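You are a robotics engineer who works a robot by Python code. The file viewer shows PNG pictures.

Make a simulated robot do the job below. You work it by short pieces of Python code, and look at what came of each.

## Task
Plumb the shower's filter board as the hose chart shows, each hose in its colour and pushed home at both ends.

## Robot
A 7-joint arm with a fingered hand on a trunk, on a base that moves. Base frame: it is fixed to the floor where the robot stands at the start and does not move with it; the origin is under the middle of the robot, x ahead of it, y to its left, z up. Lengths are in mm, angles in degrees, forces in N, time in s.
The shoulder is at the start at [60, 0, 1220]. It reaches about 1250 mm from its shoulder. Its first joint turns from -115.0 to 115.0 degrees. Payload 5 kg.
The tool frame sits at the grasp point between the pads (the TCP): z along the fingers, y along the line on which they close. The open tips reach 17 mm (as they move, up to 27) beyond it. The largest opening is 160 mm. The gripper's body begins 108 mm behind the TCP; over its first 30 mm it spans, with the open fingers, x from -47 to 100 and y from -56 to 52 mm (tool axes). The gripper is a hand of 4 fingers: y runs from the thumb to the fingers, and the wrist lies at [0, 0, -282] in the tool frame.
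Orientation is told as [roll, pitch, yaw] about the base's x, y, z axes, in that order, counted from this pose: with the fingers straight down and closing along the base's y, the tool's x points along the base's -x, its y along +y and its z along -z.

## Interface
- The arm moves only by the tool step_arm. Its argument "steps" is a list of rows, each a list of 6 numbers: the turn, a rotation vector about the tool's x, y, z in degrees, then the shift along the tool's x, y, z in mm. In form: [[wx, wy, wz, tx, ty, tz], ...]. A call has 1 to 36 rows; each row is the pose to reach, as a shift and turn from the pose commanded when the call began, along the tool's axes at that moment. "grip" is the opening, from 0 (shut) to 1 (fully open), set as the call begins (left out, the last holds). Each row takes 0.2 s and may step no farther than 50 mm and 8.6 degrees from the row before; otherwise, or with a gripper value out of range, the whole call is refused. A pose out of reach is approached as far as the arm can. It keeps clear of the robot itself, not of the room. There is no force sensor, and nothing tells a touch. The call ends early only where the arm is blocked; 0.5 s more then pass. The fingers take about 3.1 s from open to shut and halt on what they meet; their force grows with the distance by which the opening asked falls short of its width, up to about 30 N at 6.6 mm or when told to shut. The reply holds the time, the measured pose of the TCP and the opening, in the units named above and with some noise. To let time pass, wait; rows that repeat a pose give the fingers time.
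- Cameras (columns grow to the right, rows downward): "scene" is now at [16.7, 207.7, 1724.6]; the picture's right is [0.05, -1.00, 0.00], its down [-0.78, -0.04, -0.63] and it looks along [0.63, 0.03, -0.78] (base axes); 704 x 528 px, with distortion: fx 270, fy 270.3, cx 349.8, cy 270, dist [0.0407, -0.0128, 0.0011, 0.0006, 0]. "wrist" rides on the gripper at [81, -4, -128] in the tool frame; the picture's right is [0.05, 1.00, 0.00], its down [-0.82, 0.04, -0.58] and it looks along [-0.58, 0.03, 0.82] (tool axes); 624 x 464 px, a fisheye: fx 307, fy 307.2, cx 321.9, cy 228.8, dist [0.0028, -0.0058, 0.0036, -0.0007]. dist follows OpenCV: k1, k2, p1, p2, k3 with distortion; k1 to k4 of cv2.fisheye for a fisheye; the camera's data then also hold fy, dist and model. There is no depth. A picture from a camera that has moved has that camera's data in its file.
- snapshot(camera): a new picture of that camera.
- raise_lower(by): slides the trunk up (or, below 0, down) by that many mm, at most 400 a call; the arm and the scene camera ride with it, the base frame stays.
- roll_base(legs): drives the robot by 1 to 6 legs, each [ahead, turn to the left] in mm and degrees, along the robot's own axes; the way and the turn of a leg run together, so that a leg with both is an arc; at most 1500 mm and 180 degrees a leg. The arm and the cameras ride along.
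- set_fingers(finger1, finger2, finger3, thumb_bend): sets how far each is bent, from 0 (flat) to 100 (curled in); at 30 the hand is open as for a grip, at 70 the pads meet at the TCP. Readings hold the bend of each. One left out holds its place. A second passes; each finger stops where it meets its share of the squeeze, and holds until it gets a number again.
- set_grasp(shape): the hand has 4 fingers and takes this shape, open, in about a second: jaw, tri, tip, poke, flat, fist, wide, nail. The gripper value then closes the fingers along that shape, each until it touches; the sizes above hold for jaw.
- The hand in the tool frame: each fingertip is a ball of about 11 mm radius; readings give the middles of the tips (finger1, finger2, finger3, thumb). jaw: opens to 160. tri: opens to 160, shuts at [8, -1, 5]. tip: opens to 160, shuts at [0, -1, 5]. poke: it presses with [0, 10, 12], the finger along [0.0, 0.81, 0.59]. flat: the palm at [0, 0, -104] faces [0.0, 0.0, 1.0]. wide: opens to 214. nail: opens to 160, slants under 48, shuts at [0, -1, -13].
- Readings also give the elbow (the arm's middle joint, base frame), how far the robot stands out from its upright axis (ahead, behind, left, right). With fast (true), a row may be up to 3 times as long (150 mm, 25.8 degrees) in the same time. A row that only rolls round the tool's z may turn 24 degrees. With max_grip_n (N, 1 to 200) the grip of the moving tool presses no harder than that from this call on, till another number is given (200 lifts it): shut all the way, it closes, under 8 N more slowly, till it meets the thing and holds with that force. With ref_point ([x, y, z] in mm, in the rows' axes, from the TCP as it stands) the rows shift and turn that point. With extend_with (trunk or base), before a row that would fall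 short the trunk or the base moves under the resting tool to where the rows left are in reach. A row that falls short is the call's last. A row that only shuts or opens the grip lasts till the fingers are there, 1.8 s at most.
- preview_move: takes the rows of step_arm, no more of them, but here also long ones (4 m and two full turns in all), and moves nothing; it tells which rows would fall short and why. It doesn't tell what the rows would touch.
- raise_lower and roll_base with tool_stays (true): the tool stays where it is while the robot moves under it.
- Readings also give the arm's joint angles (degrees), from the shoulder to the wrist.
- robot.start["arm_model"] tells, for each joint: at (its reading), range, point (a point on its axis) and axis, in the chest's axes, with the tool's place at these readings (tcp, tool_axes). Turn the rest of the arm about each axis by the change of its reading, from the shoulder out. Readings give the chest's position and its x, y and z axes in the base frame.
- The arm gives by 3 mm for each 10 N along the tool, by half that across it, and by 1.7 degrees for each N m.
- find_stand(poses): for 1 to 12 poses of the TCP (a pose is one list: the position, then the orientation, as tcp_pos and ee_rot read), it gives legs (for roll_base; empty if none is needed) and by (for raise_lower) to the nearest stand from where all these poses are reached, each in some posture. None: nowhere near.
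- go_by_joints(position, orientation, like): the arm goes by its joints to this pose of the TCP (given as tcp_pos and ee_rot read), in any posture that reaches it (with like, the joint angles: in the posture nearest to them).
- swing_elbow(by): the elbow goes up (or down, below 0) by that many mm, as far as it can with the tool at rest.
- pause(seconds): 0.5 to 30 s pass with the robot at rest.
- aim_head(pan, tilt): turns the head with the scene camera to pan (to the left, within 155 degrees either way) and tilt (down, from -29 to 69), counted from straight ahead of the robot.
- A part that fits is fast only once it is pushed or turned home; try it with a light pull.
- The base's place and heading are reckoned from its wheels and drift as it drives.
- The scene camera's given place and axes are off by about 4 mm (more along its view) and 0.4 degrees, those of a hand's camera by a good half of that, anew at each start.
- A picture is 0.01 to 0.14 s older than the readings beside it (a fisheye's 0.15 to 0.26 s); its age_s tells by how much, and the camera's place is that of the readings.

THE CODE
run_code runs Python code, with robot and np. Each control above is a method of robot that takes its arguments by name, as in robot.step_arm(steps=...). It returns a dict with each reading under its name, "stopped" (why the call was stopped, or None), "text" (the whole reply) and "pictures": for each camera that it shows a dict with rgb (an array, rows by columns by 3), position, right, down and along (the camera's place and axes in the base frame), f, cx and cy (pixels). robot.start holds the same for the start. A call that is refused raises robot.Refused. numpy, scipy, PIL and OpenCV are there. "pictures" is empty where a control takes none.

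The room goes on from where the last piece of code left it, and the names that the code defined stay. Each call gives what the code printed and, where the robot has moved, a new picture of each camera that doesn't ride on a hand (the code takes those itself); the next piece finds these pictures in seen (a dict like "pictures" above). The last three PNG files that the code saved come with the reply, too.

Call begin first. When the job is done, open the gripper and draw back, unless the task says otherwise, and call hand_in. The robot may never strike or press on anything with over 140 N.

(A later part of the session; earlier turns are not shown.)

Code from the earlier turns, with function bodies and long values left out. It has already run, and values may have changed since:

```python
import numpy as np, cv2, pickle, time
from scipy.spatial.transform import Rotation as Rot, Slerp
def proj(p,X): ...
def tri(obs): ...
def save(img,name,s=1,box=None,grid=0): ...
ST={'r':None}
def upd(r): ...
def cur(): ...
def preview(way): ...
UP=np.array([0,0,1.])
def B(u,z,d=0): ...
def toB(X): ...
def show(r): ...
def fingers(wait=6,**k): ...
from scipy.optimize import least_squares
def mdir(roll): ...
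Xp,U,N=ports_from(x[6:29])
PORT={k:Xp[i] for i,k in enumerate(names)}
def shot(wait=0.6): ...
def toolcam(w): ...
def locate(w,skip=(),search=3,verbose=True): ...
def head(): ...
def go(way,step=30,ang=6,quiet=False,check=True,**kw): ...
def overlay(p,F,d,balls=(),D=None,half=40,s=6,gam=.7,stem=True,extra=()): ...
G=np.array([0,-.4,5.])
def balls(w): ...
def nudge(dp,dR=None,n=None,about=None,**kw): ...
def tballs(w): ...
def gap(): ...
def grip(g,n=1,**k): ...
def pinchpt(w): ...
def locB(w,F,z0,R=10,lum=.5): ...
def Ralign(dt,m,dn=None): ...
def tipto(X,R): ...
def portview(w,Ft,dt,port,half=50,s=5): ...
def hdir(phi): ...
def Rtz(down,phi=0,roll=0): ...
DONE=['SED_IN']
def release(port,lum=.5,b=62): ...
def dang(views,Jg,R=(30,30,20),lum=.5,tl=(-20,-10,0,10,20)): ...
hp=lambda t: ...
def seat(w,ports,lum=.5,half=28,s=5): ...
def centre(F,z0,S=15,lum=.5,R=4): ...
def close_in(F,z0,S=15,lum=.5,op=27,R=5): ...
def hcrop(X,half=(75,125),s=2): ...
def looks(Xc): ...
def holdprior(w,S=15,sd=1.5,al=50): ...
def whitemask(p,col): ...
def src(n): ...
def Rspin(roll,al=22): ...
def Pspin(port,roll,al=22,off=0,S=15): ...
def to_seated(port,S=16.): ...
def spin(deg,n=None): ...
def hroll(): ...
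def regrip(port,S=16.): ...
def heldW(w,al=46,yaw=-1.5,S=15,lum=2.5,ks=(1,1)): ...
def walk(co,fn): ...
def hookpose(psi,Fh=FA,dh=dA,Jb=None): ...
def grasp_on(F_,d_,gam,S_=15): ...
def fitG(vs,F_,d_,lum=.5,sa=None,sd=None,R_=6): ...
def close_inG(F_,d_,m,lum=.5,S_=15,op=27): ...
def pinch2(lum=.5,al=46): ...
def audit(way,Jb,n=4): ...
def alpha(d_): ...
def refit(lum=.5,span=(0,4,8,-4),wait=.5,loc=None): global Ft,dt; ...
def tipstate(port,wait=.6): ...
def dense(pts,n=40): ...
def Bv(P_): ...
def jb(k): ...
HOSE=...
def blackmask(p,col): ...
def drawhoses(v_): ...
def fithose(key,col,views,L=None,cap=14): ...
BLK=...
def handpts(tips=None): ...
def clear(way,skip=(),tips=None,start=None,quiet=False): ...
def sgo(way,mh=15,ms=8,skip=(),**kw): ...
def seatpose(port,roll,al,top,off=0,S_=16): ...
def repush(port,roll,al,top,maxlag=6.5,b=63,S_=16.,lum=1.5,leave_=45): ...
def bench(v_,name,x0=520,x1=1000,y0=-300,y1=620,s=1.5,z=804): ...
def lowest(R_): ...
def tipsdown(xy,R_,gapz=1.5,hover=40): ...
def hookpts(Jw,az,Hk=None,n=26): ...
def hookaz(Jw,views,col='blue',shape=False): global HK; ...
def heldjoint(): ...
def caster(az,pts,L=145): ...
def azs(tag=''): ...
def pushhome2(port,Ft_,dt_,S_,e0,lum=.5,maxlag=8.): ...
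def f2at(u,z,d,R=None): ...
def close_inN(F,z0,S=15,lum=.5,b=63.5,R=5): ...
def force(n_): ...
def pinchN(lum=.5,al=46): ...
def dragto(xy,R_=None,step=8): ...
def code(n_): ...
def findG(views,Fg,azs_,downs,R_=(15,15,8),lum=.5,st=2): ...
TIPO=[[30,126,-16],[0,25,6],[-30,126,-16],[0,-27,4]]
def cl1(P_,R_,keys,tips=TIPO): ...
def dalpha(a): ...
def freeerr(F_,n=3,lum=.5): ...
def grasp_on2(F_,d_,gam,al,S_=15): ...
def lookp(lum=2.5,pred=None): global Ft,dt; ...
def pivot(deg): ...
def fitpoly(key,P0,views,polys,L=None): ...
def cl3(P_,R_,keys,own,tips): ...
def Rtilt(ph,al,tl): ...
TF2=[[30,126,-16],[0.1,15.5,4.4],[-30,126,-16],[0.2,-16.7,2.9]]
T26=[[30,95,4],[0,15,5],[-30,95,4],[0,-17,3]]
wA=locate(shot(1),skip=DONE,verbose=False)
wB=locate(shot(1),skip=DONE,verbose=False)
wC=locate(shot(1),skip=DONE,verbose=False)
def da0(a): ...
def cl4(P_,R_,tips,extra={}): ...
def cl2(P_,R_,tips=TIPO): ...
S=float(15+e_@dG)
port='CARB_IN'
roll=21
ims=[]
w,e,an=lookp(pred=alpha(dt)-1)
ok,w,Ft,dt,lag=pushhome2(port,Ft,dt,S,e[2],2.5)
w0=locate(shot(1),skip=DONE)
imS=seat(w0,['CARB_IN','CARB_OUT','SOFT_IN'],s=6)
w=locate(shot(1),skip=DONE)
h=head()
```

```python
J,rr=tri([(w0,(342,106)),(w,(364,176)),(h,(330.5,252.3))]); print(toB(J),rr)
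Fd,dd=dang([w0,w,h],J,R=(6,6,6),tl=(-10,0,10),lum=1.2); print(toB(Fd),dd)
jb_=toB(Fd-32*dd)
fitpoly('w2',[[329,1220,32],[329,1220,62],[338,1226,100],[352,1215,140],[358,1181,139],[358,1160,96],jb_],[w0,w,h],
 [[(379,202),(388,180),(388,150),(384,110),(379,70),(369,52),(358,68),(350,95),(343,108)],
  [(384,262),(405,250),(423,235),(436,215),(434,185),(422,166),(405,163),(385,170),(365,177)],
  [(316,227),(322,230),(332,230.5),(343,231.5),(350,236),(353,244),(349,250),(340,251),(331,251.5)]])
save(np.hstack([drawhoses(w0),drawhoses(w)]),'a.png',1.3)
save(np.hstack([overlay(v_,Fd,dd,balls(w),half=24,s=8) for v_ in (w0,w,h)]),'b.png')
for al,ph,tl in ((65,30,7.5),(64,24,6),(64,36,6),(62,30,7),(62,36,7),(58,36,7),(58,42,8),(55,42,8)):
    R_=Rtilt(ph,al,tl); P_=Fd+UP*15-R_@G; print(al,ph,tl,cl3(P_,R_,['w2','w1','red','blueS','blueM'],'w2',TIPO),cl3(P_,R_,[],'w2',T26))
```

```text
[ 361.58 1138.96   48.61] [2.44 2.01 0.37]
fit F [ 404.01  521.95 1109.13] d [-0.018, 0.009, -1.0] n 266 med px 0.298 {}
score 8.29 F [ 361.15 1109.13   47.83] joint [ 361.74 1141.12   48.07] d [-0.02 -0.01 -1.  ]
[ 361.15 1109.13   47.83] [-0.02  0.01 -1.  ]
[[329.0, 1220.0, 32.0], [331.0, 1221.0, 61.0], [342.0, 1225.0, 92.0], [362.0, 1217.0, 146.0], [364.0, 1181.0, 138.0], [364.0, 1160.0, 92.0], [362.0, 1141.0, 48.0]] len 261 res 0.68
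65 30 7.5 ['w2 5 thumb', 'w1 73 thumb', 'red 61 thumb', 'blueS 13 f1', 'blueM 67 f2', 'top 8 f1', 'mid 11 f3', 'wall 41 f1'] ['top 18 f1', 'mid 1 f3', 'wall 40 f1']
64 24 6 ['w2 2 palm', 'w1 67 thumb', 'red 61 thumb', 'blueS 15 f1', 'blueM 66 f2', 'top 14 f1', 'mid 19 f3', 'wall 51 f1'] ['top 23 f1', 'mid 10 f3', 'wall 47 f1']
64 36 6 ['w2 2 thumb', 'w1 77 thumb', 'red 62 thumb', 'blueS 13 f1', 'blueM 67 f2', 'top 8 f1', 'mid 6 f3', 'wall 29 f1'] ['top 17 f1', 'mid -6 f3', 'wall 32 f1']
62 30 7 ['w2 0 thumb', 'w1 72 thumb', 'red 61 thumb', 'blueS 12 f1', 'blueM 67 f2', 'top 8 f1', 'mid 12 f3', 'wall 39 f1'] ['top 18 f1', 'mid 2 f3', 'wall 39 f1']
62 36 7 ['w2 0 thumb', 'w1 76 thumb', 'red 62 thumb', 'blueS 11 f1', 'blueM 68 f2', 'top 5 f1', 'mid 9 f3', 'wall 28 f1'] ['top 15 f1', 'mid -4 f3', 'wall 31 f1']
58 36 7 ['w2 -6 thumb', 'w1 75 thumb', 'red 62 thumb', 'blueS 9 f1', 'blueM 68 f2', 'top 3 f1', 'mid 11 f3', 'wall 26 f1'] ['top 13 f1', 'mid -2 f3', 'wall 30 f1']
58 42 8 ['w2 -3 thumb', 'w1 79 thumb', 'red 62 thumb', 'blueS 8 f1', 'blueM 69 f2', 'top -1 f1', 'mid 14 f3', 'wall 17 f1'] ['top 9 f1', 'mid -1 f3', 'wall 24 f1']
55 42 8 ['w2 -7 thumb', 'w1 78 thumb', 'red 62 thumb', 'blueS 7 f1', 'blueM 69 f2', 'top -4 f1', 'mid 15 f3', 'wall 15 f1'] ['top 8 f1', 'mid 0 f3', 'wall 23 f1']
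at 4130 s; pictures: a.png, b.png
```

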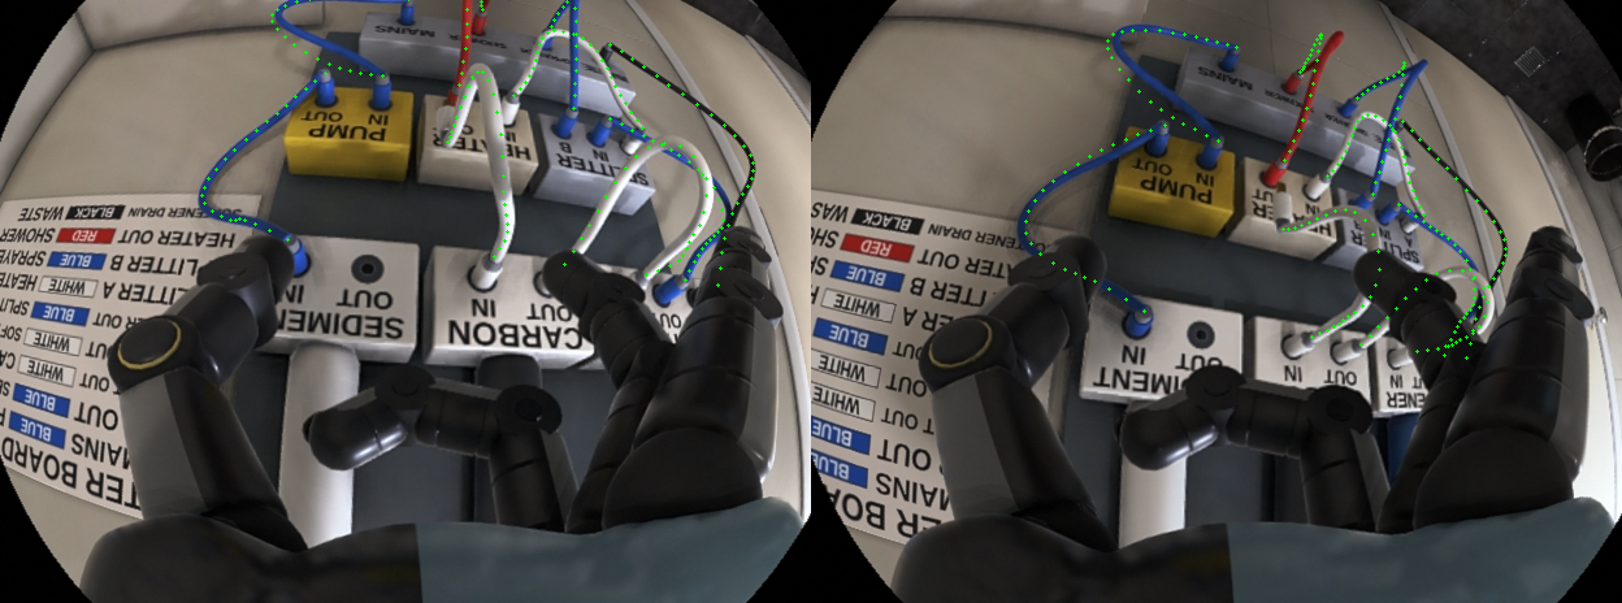

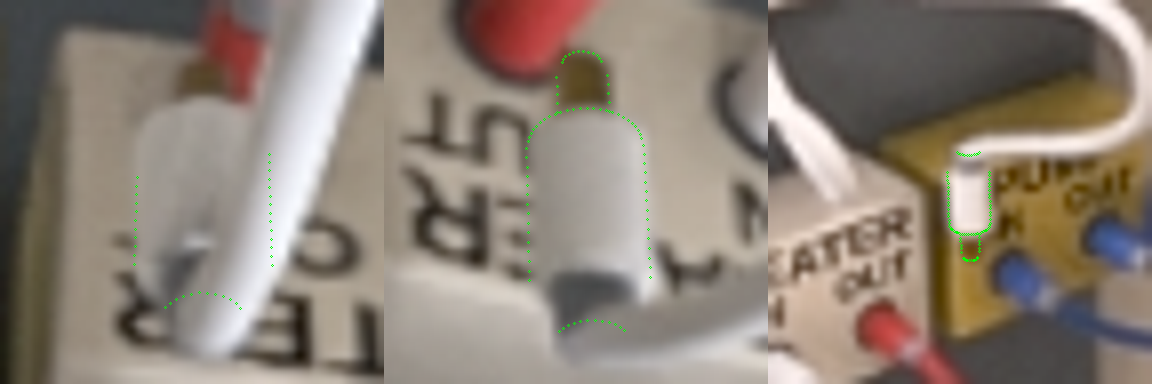

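```python
wc0,wc1,hc=w0,w,h
hh=hdir(29); Rg=Rtilt(29,65,7); P=Fd+UP*15-Rg@G
way=[(B(490,1215,190),Rtz(48,20,10)),(B(495,1190,180),Rtz(38,25,95)),(B(470,1165,165),Rtz(30,30,170))]
clear(way); print(preview(way)[:100]); sgo(way,step=18,ang=7)
upd(robot.set_grasp(shape='tip')); grip(32/160,3,max_grip_n=200); upd(robot.pause(seconds=1.5)); show(ST['r'])
way=[(P-hh*75+UP*22+U*8,Rg),(P-hh*42+UP*2+U*2,Rg)]; clear(way); print(preview(way+[(P,Rg)])[:120])
sgo(way[:1],step=12,mh=6); w1=locate(shot(1),skip=DONE,verbose=False)
save(w1['rgb'],'a.png',1.3); print(ST['r']['joint angles'])
```

```text
leg 0 (29, 'f2', 'w2', [394.0, 1234.0, 172.0]) (124, 'thumb', 'top', [510.0, 1235.0, 135.0])
  leg 1 (56, 'f1', 'w2', [381.0, 1273.0, 188.0]) (119, 'f1', 'top', [450.0, 1301.0, 128.0])
  leg 2 (67, 'thumb', 'w2', [418.0, 1154.0, 197.0]) (87, 'f1', 'top', [519.0, 1276.0, 96.0])
every row is in reach
fingertips at the last pose, as now bent (base frame): [[605.0, 460.0, 1217.0]
tip 31.8 [1.0, 62.0, 2.0, 62.0] [[29.6, 124.5, -15.5], [-0.8, 27.5, 7.1], [-29.6, 124.6, -15.4], [-1.0, -29.3, 4.7]]
  leg 0 (14, 'thumb', 'w2', [381.0, 1143.0, 128.0]) (52, 'f1', 'top', [513.0, 1197.0, 61.0])
  leg 1 (9, 'f1', 'blueS', [495.0, 1181.0, 38.0]) (27, 'f1', 'top', [491.0, 1177.0, 32.0])
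every row is in reach
fingertips at the last pose, as now bent (base frame): [[515.0, 567.0, 1173.0], [428.0, 535.0, 112
[20.0, 12.4, 17.3, 105.3, 71.2, 59.5, -25.7]
at 4145 s; pictures: scene, a.png
```

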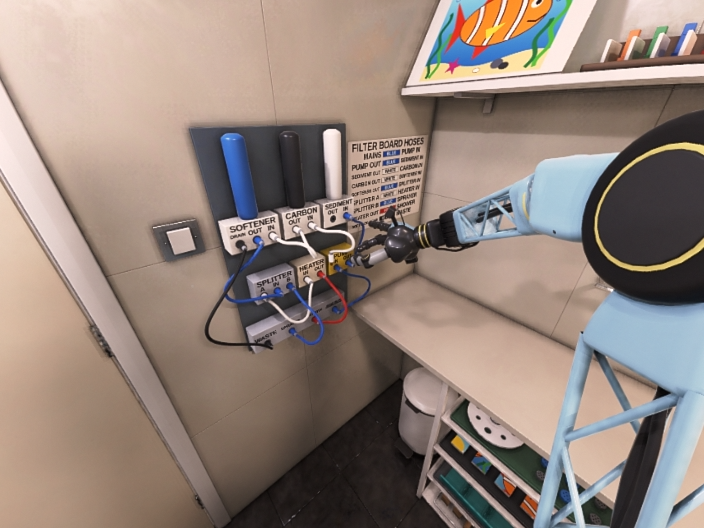

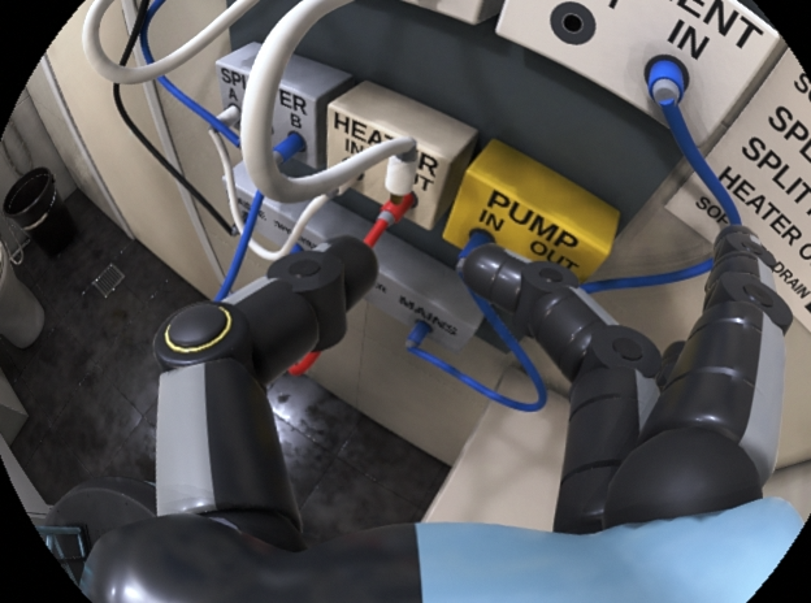

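```python
fitpoly('blueS',[[463.6,1049.7,32],[500,1065,10],[540,1100,-10],[550,1150,-10],[520,1185,5],[490,1203,22],[458.6,1219.8,32]],[wc0,wc1,w1],
 [[(250,58),(215,88),(180,112),(160,135),(156,152),(170,168),(200,178),(223,185)],
  [(270,97),(235,115),(200,132),(172,152),(162,175),(168,192),(195,205),(225,218),(248,233)],
  [(425,224),(450,221),(500,215),(548,205),(570,188),(562,162),(542,138),(523,108),(514,77)]])
save(np.hstack([drawhoses(wc0),drawhoses(w1)]),'c.png',1.2)
clear(way[1:]+[(P,Rg)])
sgo(way[1:],step=10,mh=4); w2=locate(shot(1),skip=DONE,verbose=False)
F,dd=dang([w1,w2,h],Fd+UP*32,R=(6,6,6),tl=(-10,0,10),lum=1.2)
save(np.hstack([overlay(v_,F,dd,balls(v_),half=40,s=6) for v_ in (w1,w2)]),'b.png'); save(w2['rgb'],'a.png',1.3); print(ST['r']['joint angles'])
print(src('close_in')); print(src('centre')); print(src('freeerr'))
```

```text
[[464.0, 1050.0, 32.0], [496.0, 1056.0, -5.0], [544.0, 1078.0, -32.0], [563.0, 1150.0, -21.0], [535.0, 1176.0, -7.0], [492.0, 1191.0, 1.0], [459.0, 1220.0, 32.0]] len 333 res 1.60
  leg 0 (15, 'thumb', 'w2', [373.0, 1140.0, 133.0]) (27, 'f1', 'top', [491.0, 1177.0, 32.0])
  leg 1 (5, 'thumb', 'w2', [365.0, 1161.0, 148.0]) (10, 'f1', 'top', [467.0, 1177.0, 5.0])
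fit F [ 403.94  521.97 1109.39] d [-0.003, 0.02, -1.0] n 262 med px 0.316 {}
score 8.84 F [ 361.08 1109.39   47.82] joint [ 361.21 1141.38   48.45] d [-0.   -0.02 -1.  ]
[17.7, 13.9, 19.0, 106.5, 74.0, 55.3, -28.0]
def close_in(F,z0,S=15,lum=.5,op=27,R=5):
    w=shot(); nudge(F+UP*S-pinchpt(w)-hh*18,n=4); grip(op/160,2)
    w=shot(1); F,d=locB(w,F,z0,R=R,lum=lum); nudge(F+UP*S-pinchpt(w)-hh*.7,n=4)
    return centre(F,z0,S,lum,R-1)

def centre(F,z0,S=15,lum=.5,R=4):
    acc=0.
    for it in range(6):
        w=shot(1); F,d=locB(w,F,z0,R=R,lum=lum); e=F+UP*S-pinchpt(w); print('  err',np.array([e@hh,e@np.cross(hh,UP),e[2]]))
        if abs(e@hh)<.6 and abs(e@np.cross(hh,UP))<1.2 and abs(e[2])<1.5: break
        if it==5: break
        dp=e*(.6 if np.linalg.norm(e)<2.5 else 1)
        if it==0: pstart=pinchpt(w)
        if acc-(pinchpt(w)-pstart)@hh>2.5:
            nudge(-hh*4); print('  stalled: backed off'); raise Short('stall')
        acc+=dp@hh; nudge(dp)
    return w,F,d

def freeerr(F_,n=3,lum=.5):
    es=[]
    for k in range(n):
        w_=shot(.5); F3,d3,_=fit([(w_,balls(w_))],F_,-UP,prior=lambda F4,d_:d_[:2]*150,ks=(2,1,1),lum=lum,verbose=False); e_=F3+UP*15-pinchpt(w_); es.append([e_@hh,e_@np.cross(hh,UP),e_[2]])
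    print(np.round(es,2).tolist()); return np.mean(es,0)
at 4147 s; pictures: scene, c.png, b.png, a.png
```

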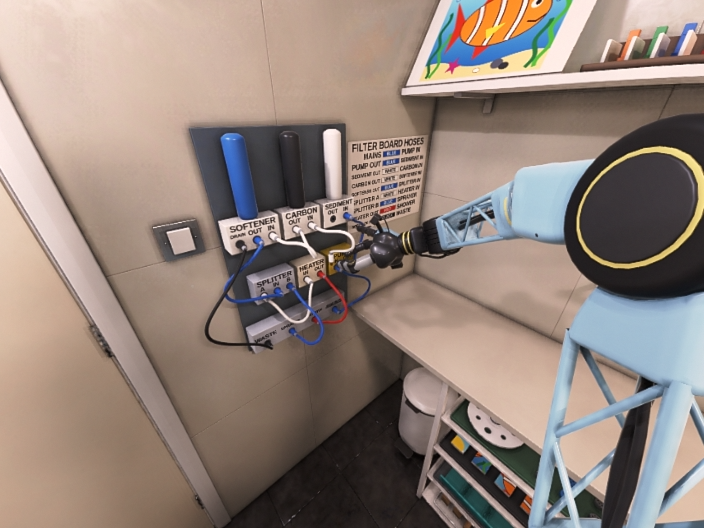

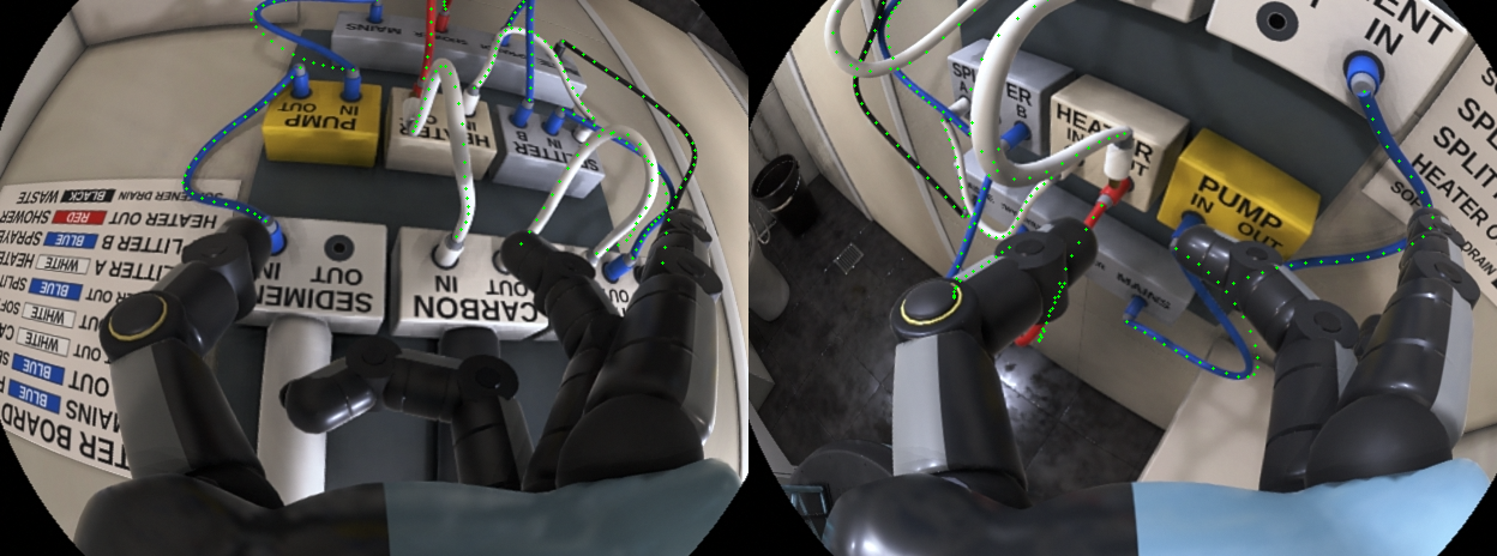

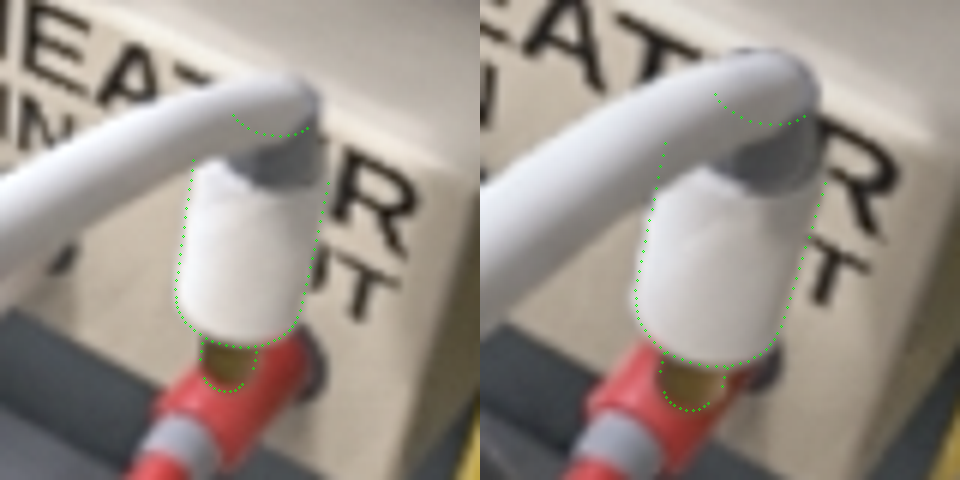

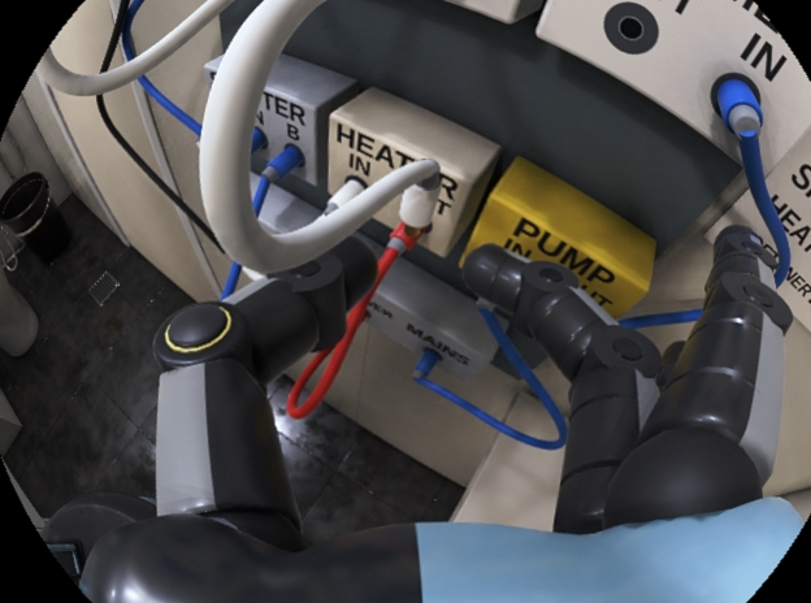

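```python
w,F2,d=close_in(F,F[2],lum=1.2); print(toB(F2)); em=freeerr(F2,2,lum=1.2)
p_,R_=cur(); print(cl3(p_,R_,['w2','blueS'],'w2',T26),cl3(p_,R_,['w2','blueS'],'w2',TIPO))
save(overlay(w,F2,d,balls(w),half=50,s=5),'c.png'); save(w['rgb'],'a.png',1.3); save(hcrop(B(410,1150,60),(55,45),7),'b.png')
```

```text
fit F [ 404.97  521.55 1111.34] d [-0.003, -0.009, -1.0] n 82 med px 0.31 {}
fit F [ 404.85  523.89 1108.1 ] d [0.001, 0.001, -1.0] n 78 med px 0.16 {}
  err [ 2.31  1.23 -4.67]
fit F [ 404.64  522.87 1108.68] d [-0.002, 0.002, -1.0] n 76 med px 0.158 {}
  err [-1.11 -0.36  0.67]
fit F [ 405.08  523.78 1108.88] d [-0.003, 0.0, -1.0] n 78 med px 0.205 {}
  err [0.25 0.2  0.65]
[ 362.06 1108.88   45.92]
[[0.96, 0.35, -0.6], [0.5, 0.25, 0.2]]
['w2 4 thumb', 'blueS 29 f1', 'top 20 f1', 'mid 0 f3', 'wall 40 f1'] ['w2 5 thumb', 'blueS 8 f1', 'top 10 f1', 'mid 10 f3', 'wall 41 f1']
at 4157 s; pictures: scene, c.png, a.png, b.png
```

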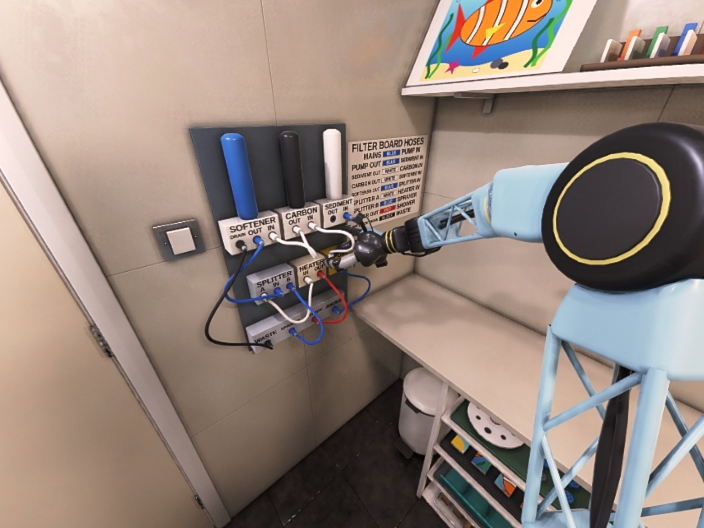

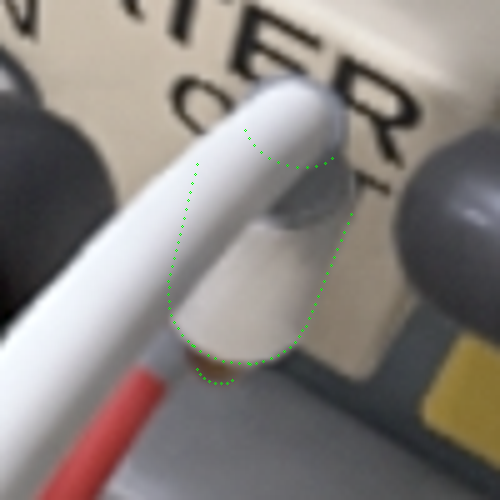

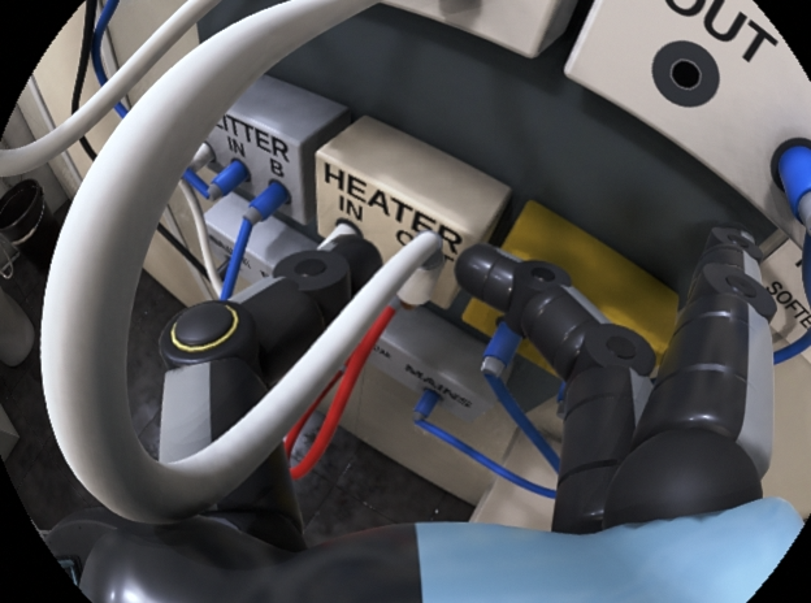

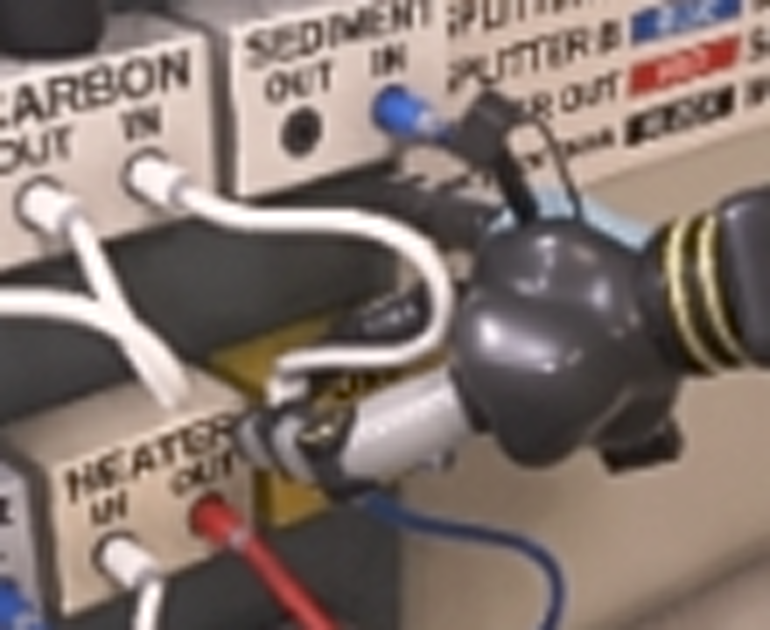

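```python
Rg2=Rtilt(28,65,8); P2=p_+R_@G-Rg2@G; print(cl3(P2,Rg2,['w2','blueS'],'w2',T26),cl3(P2,Rg2,['w2','blueS'],'w2',TIPO))
nudge([0,0,0],Rg2@R_.T,about=G); hh=hdir(28); Rg=Rg2
w,F2,d=centre(F2,F[2],15,1.2,4); em=freeerr(F2,3,lum=1.2); print(em)
```

```text
['w2 5 thumb', 'blueS 29 f1', 'top 19 f1', 'mid 2 f3', 'wall 41 f1'] ['w2 5 thumb', 'blueS 7 f1', 'top 9 f1', 'mid 13 f3', 'wall 44 f1']
fit F [ 404.4   523.13 1108.82] d [0.004, -0.0, -1.0] n 78 med px 0.168 {}
  err [0.42 0.03 0.61]
[[3.25, 1.0, -4.58], [3.47, 1.1, -5.02], [3.41, 1.05, -4.94]]
[ 3.38  1.05 -4.85]
at 4160 s; pictures: scene
```

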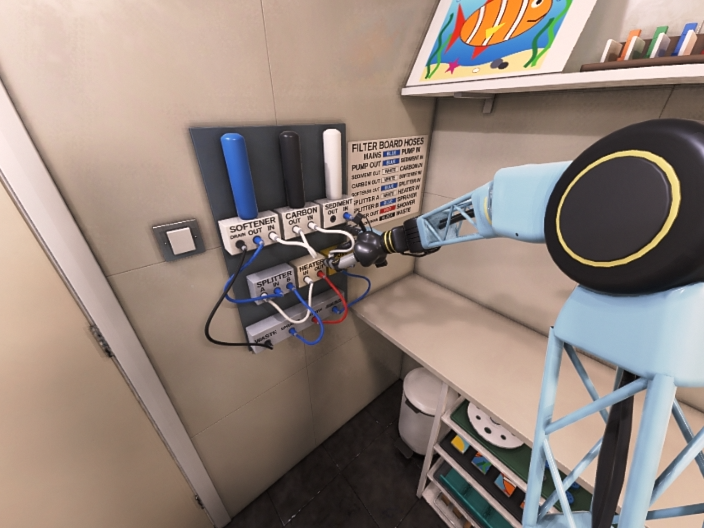

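```python
h2=head(); w=shot(.5)
ims=[overlay(h,F,-UP,(),half=16,s=14),overlay(h2,F2,-UP,(),half=16,s=14),cv2.resize(overlay(w,F2,-UP,balls(w),half=36,s=6),(448,448))]
save(np.hstack(ims),'a.png'); print(toB(F),toB(F2),toB(pinchpt(w)))
```

```text
[ 361.08 1109.39   47.82] [ 361.44 1108.82   46.62] [ 361.63 1123.2    47.  ]
at 4161 s; pictures: scene, a.png
```

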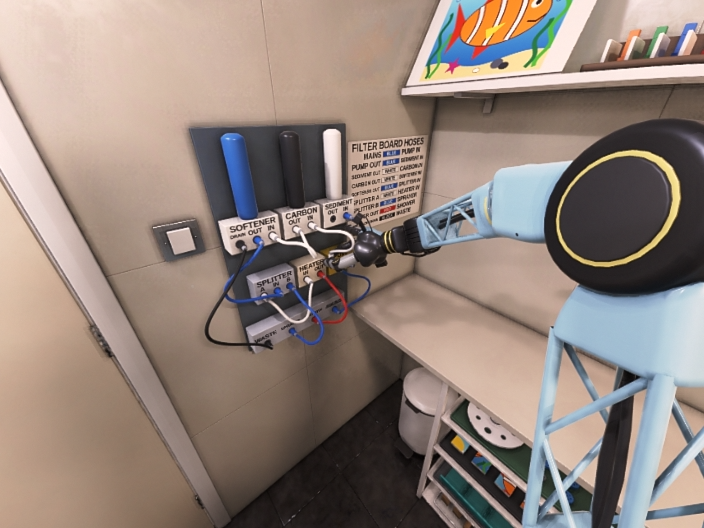

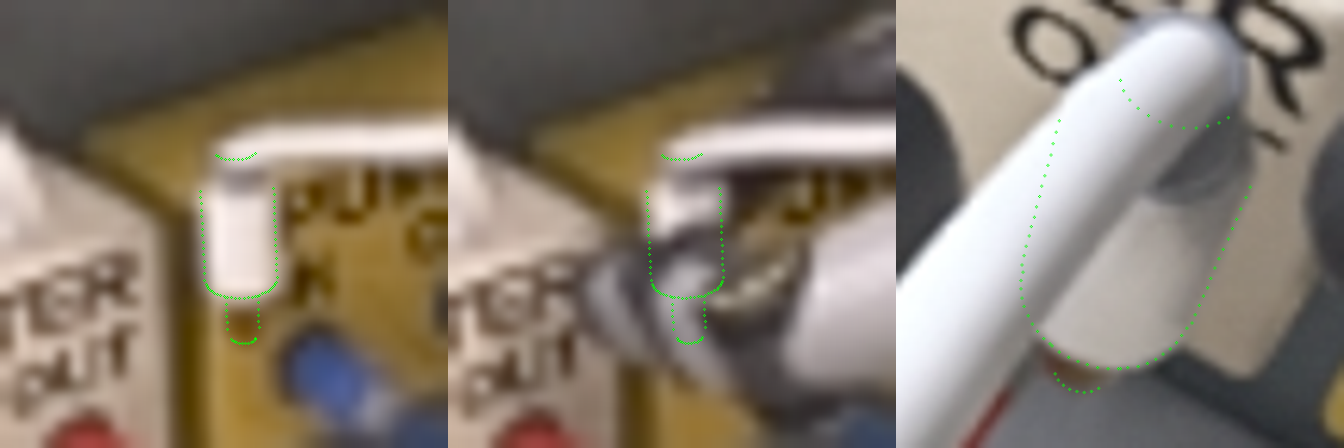

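```python
nudge(UP*1.0+hh*.2); w=shot(1); F2,d=locB(w,F2,1109.2,R=3,lum=1.2); e=F2+UP*15-pinchpt(w); print(np.array([e@hh,e@np.cross(hh,UP),e[2]]))
S=float(pinchpt(w)[2]-F2[2]); print(S)
if abs(e@hh)<.9:
    w,Ft,dt=pinch2(2.5,al=66); save(w['rgb'],'a.png',1.2); save(overlay(toolcam(w),Ft,dt,tballs(w),half=45,s=5),'c.png')
```

```text
fit F [ 404.39  521.95 1108.18] d [0.007, 0.001, -1.0] n 76 med px 0.2 {}
[-0.07 -0.38  0.2 ]
14.801202631198976
tip 9.7 [17.0, 68.0, 26.0, 67.0] [[30.6, 105.0, -0.4], [0.0, 15.5, 5.6], [-30.1, 95.8, 3.6], [0.0, -16.5, 3.5]]
fit F [-13.52  -0.84  10.11] d [-0.907, -0.056, 0.418] n 45 med px 0.197 {}
   alpha 65.2 yaw -3.2 s -14.6 off [-0.25 -0.86 -0.65] gap 32.1 tip [-26.21  -1.62  15.96]
at 4167 s; pictures: scene, a.png, c.png
```

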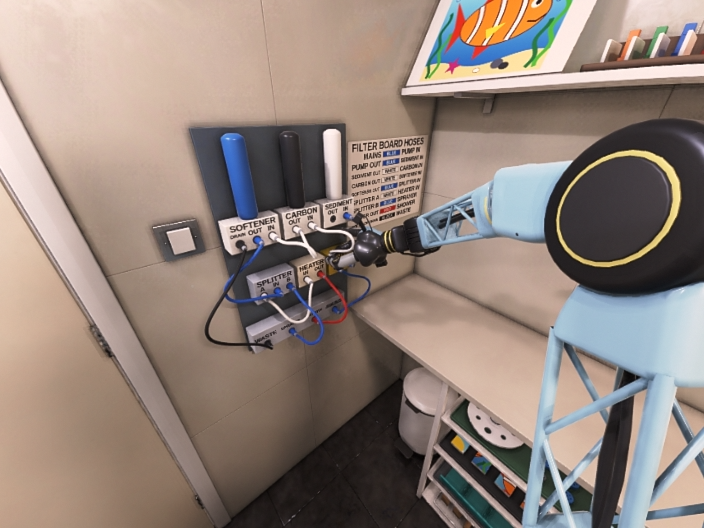

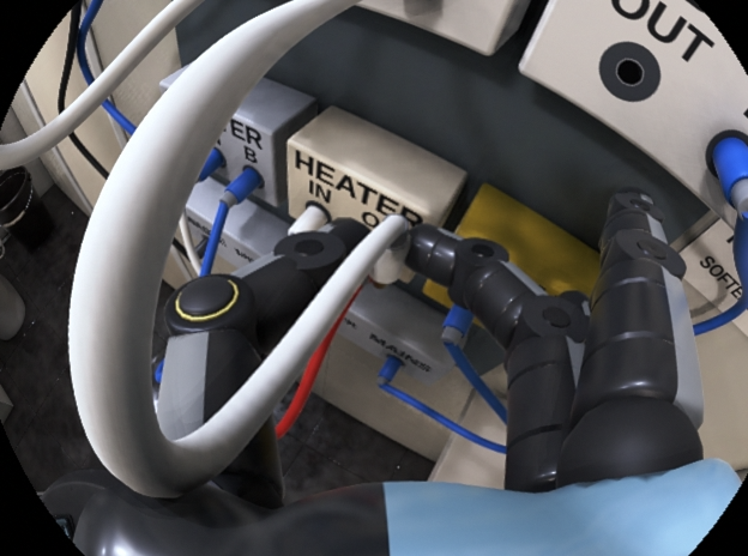

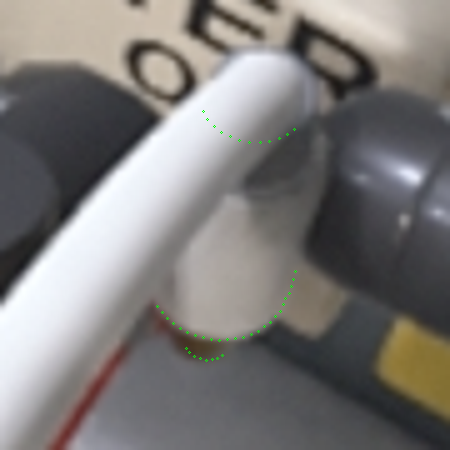

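```python
def cylfit(obs,x0):
    def res(x):
        r_=[]
        for v_,pts in obs:
            for (px,py) in pts:
                # distance in the image between the point and the nearest silhouette line
                c=toB(v_['position']); dv=np.array([x[0]-c[0],x[1]-c[2]]); D_=np.linalg.norm(dv); t=np.array([-dv[1],dv[0]])/D_
                best=1e9
                for sg in (-1,1):
                    q=np.array(x[:2])+x[2]*(sg*t*np.sqrt(1-(x[2]/D_)**2)-dv/D_*x[2]/D_)
                    L=proj(v_,np.array([B(q[0],z_,q[1]) for z_ in np.arange(1240,1530,1.)]))
                    best=min(best,np.linalg.norm(L-[px,py],axis=1).min())
                r_.append(best)
        return np.array(r_)
    s_=least_squares(res,x0,diff_step=2e-3,loss='soft_l1'); print(s_.x.round(1),res(s_.x).round(1)); return s_.x
cW=cylfit([(wc0,[(222,275),(216,330),(216,395),(275,280),(272,340),(270,400)]),(wC,[(227,298),(242,403),(272,298),(292,403)]),(wB,[(212,354),(259,404),(259,327),(328,402)]),(hc,[(324,140),(326,190),(340,140),(341,190)])],[434,-31,25])
cK=cylfit([(wc0,[(367,285),(417,285)]),(wC,[(346,286),(360,403),(390,286),(414,403)]),(wA,[(323,296),(433,404),(371,250),(454,346)]),(hc,[(281,142),(286,195),(299,142),(303,195)])],[304,-31,25])
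def drawcyl(v_):
    im=v_['rgb'].copy()
    for x in (cW,cK):
        for z_ in (1275,1320,1360):
            for q in proj(v_,np.array([B(x[0]+x[2]*np.sin(a),z_,x[1]+x[2]*np.cos(a)) for a in np.linspace(-2,2,25)])):
                if 0<=q[0]<im.shape[1] and 0<=q[1]<im.shape[0]: im[int(q[1]),int(q[0])]=(0,255,0)
    return im
save(np.vstack([np.hstack([drawcyl(wc0),drawcyl(wC)]),np.hstack([drawcyl(wB),drawcyl(wA)])]),'a.png',1.3)
```

```text
[433.9 -28.2  23.1] [2.2 2.7 1.3 0.5 1.  1.6 0.6 6.3 0.6 1.3 1.9 5.8 0.8 1.4 1.4 0.9 0.7 0.6]
[302.1 -25.3  22.9] [ 0.6  1.1  2.  12.1  0.5  0.9  1.   1.6  0.3 10.5  1.5  0.1  0.7  0.3]
at 4167 s; pictures: a.png
```

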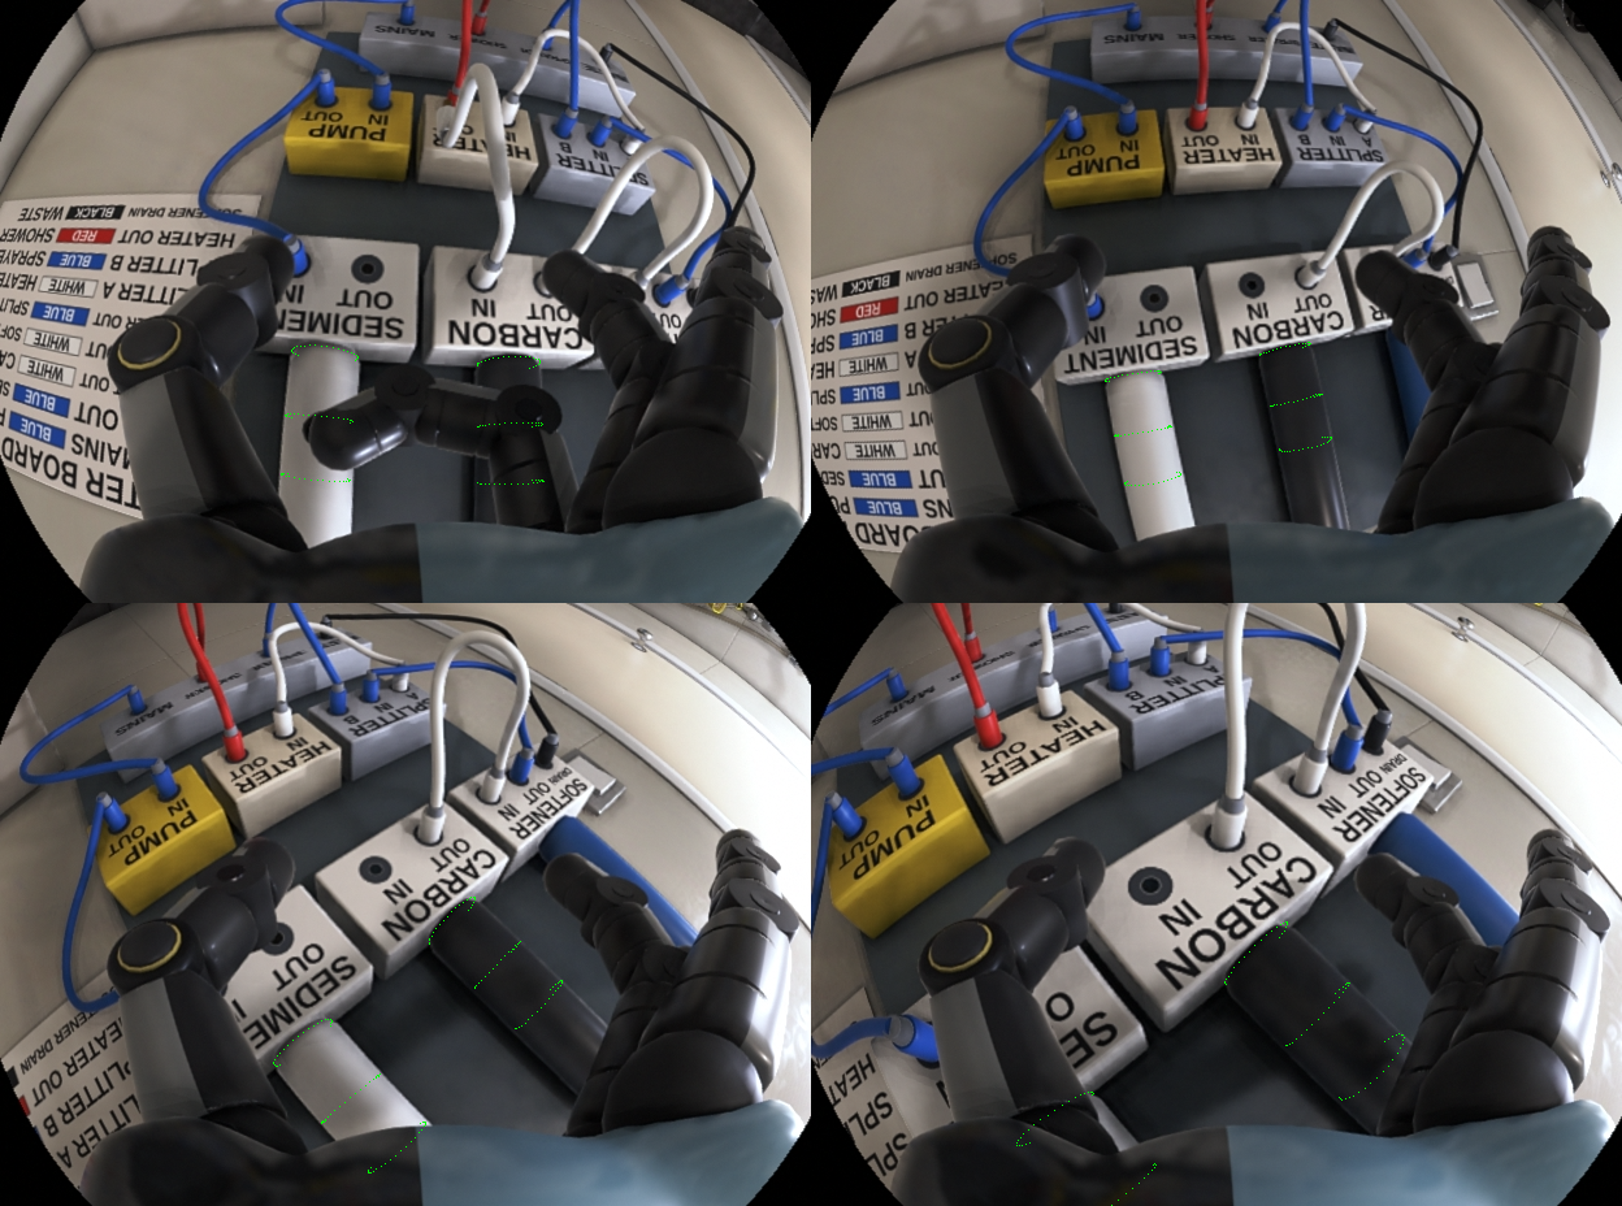

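```python
for k in ('cartW','cartK'): BLK.pop(k,None)
def cylpts(u_,d_): return np.array([[u_,z_,d_] for z_ in np.arange(1272,1500,4.)])
CYL={'cartW':(cylpts(434,-28.5),24),'cartK':(cylpts(304,-28),24)}
port='SED_OUT'; DONE_=list(DONE); print(DONE)
def cl5(P_,R_,tips=TF2,n=6):
    nm,Pt,rr=handpts(tips); X=toB(P_+Pt@R_.T); best=[]
    H={'w1':(dense(HOSE['w1'],60),4),'blueS':(dense(HOSE['blueS'],120),3)}
    for k in ('CARB_IN','SED_IN'): H[k]=(np.array([toB(PORT[k])+[0,0,t_] for t_ in (3,8,12,16,19,23,26)]),8)
    H.update(CYL)
    for k,(C,r0) in H.items():
        D_=np.linalg.norm(X[:,None]-C[None],axis=2).min(1)-rr-r0; j=D_.argmin(); best.append((round(D_[j]),nm[j],k))
    for k,b in BLK.items():
        lo,hi=np.array(b[0::2]),np.array(b[1::2]); D_=np.linalg.norm(np.maximum(np.maximum(lo-X,X-hi),0),axis=1)-rr
        for nn in set(nm):
            idx=[i for i in range(len(nm)) if nm[i]==nn]; best.append((round(D_[idx].min()),nn,k))
    best.sort(); return best[:n]
for al in (62,66,70):
  for r_ in (60,64,68,72,76):
    R_=Ralign(dalpha(al),mdir(r_)); tp=np.array([0,-.5,4.5])+28.8*dalpha(al)
    print(al,r_,cl5(PORT[port]+N*14-R_@tp,R_))
```

```text
['SED_IN', 'PUMP_OUT', 'PUMP_IN', 'MAINS', 'DRAIN', 'WASTE', 'SPL_A', 'HEAT_IN', 'SHOWER', 'HEAT_OUT', 'SOFT_OUT', 'SPL_IN', 'SPRAYER', 'SPL_B', 'SOFT_IN', 'CARB_OUT', 'CARB_IN']
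62 60 [(-3, 'thumb', 'SED_IN'), (-2, 'thumb', 'blueS'), (2, 'thumb', 'top'), (4, 'f2', 'top'), (17, 'f3', 'cartW'), (37, 'f3', 'cartK')]
62 64 [(0, 'thumb', 'SED_IN'), (1, 'thumb', 'blueS'), (2, 'thumb', 'top'), (4, 'f2', 'top'), (15, 'f3', 'cartW'), (43, 'f3', 'top')]
62 68 [(2, 'thumb', 'top'), (4, 'f2', 'top'), (4, 'thumb', 'SED_IN'), (4, 'thumb', 'blueS'), (12, 'f3', 'cartW'), (39, 'f3', 'top')]
62 72 [(2, 'thumb', 'top'), (4, 'f2', 'top'), (7, 'thumb', 'SED_IN'), (7, 'thumb', 'blueS'), (9, 'f3', 'cartW'), (36, 'f3', 'top')]
62 76 [(2, 'thumb', 'top'), (4, 'f2', 'top'), (6, 'f3', 'cartW'), (11, 'thumb', 'SED_IN'), (11, 'thumb', 'blueS'), (33, 'f3', 'top')]
66 60 [(-4, 'thumb', 'SED_IN'), (-4, 'thumb', 'blueS'), (2, 'thumb', 'top'), (4, 'f2', 'top'), (13, 'f3', 'cartW'), (36, 'f3', 'cartK')]
66 64 [(-1, 'thumb', 'blueS'), (0, 'thumb', 'SED_IN'), (2, 'thumb', 'top'), (4, 'f2', 'top'), (11, 'f3', 'cartW'), (37, 'f3', 'top')]
66 68 [(2, 'thumb', 'blueS'), (2, 'thumb', 'top'), (3, 'thumb', 'SED_IN'), (4, 'f2', 'top'), (8, 'f3', 'cartW'), (33, 'f3', 'top')]
66 72 [(2, 'thumb', 'top'), (4, 'f2', 'top'), (5, 'thumb', 'blueS'), (6, 'f3', 'cartW'), (7, 'thumb', 'SED_IN'), (30, 'f3', 'top')]
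66 76 [(2, 'thumb', 'top'), (3, 'f3', 'cartW'), (4, 'f2', 'top'), (9, 'thumb', 'blueS'), (10, 'thumb', 'SED_IN'), (28, 'f3', 'top')]
70 60 [(-6, 'thumb', 'blueS'), (-4, 'thumb', 'SED_IN'), (1, 'thumb', 'top'), (4, 'f2', 'top'), (8, 'f3', 'cartW'), (30, 'palm', 'top')]
70 64 [(-4, 'thumb', 'blueS'), (-1, 'thumb', 'SED_IN'), (1, 'thumb', 'top'), (4, 'f2', 'top'), (6, 'f3', 'cartW'), (31, 'palm', 'top')]
70 68 [(0, 'thumb', 'blueS'), (1, 'thumb', 'top'), (3, 'thumb', 'SED_IN'), (4, 'f2', 'top'), (4, 'f3', 'cartW'), (28, 'f3', 'top')]
70 72 [(1, 'thumb', 'top'), (2, 'f3', 'cartW'), (3, 'thumb', 'blueS'), (4, 'f2', 'top'), (6, 'thumb', 'SED_IN'), (25, 'f3', 'top')]
70 76 [(0, 'f3', 'cartW'), (1, 'thumb', 'top'), (4, 'f2', 'top'), (7, 'thumb', 'blueS'), (10, 'thumb', 'SED_IN'), (22, 'f3', 'top')]
at 4167 s; pictures: none, as the robot has not moved
```

```python
BLK.update({'cartK':(283,325,1272,1510,-70,-5),'cartW':(413,455,1272,1510,-70,-5)})
roll=71
Ri=Ralign(dt,mdir(roll)); tipt=Ft+14*dt
way=[(B(398,1128,100),Rg),(B(432,1145,125),Rtz(26,42,140)),(B(442,1185,118),Rtz(28,55,92)),(tipto(PORT[port]-N*62+U*10,Ri),Ri)]
clear(way,skip=['w2']); print(preview(way+[(tipto(PORT[port]+N*14,Ri),Ri)])[:300]); print([round(np.degrees(Rot.from_matrix(a[1].T@b[1]).magnitude())) for a,b in zip(way[:-1],way[1:])])
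```

```text
leg 0 (19, 'f1', 'blueS', [463.0, 1169.0, 17.0]) (11, 'f3', 'mid', [461.0, 1111.0, 21.0])
  leg 1 (0, 'f1', 'blueS', [459.0, 1217.0, 48.0]) (30, 'f1', 'top', [473.0, 1192.0, 41.0])
  leg 2 (-2, 'f3', 'blueS', [462.0, 1221.0, 45.0]) (33, 'f3', 'top', [468.0, 1213.0, 45.0])
  leg 3 (52, 'thumb', 'blueS', [435.0, 1199.0, 93.0]) (52, 'f3', 'top', [416.0, 1277.0, 64.0])
every row is in reach
fingertips at the last pose, as now bent (base frame): [[407.0, 520.0, 1313.0], [447.0, 552.0, 1233.0], [434.0, 575.0, 1315.0], [460.0, 552.0, 1204.0]]
[42, 55, 22]
at 4167 s; pictures: scene
```

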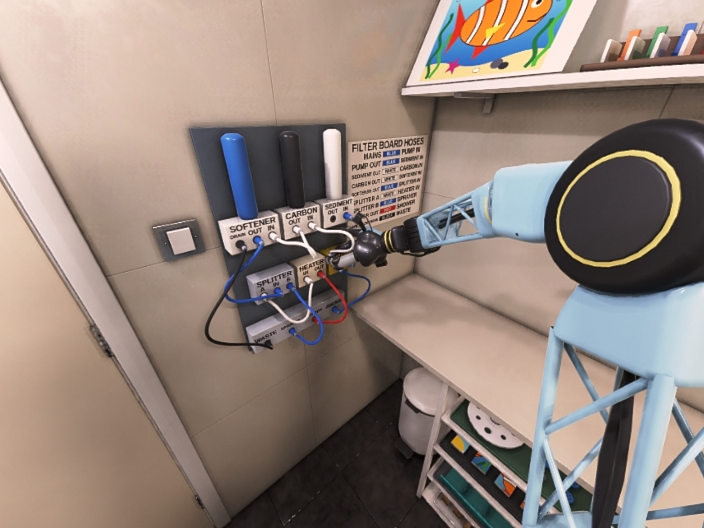

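```python
way=[(B(398,1126,112),Rg),(B(425,1143,150),Rtz(26,40,140)),(B(435,1183,142),Rtz(28,53,92)),(tipto(PORT[port]-N*68+U*10,Ri),Ri)]
c_=clear(way,skip=['w2']); print(preview(way+[(tipto(PORT[port]+N*14,Ri),Ri)])[:60])
if c_[0]>=12:
    ims=[];hs=[]
    for wp in way:
        sgo([wp],skip=['w2'],step=8,ang=4,mh=10,ms=-1 if wp is way[0] else 8); w=shot(); ims.append(w['rgb']); hs.append(hcrop(B(400,1200,90),(60,50),3.5)); print(gap())
    save(np.vstack([np.hstack(ims[:2]),np.hstack(ims[2:])]),'a.png'); save(np.hstack(hs),'b.png'); print(ST['r']['joint angles'])
```

```text
leg 0 (22, 'f1', 'blueS', [463.0, 1168.0, 23.0]) (11, 'f3', 'mid', [459.0, 1111.0, 21.0])
  leg 1 (20, 'f1', 'blueS', [464.0, 1203.0, 64.0]) (47, 'f1', 'top', [475.0, 1183.0, 56.0])
  leg 2 (23, 'f3', 'blueS', [458.0, 1219.0, 71.0]) (59, 'f3', 'top', [458.0, 1219.0, 71.0])
  leg 3 (57, 'thumb', 'blueS', [425.0, 1205.0, 96.0]) (70, 'f3', 'cartW', [397.0, 1315.0, 75.0])
every row is in reach
fingertips at the last pose, as now be
32.068832220709254
32.068832220709254
32.068832220709254
32.068832220709254
[21.8, 35.6, 28.1, 68.4, 55.1, 96.1, -114.7]
at 4179 s; pictures: scene, a.png, b.png
```

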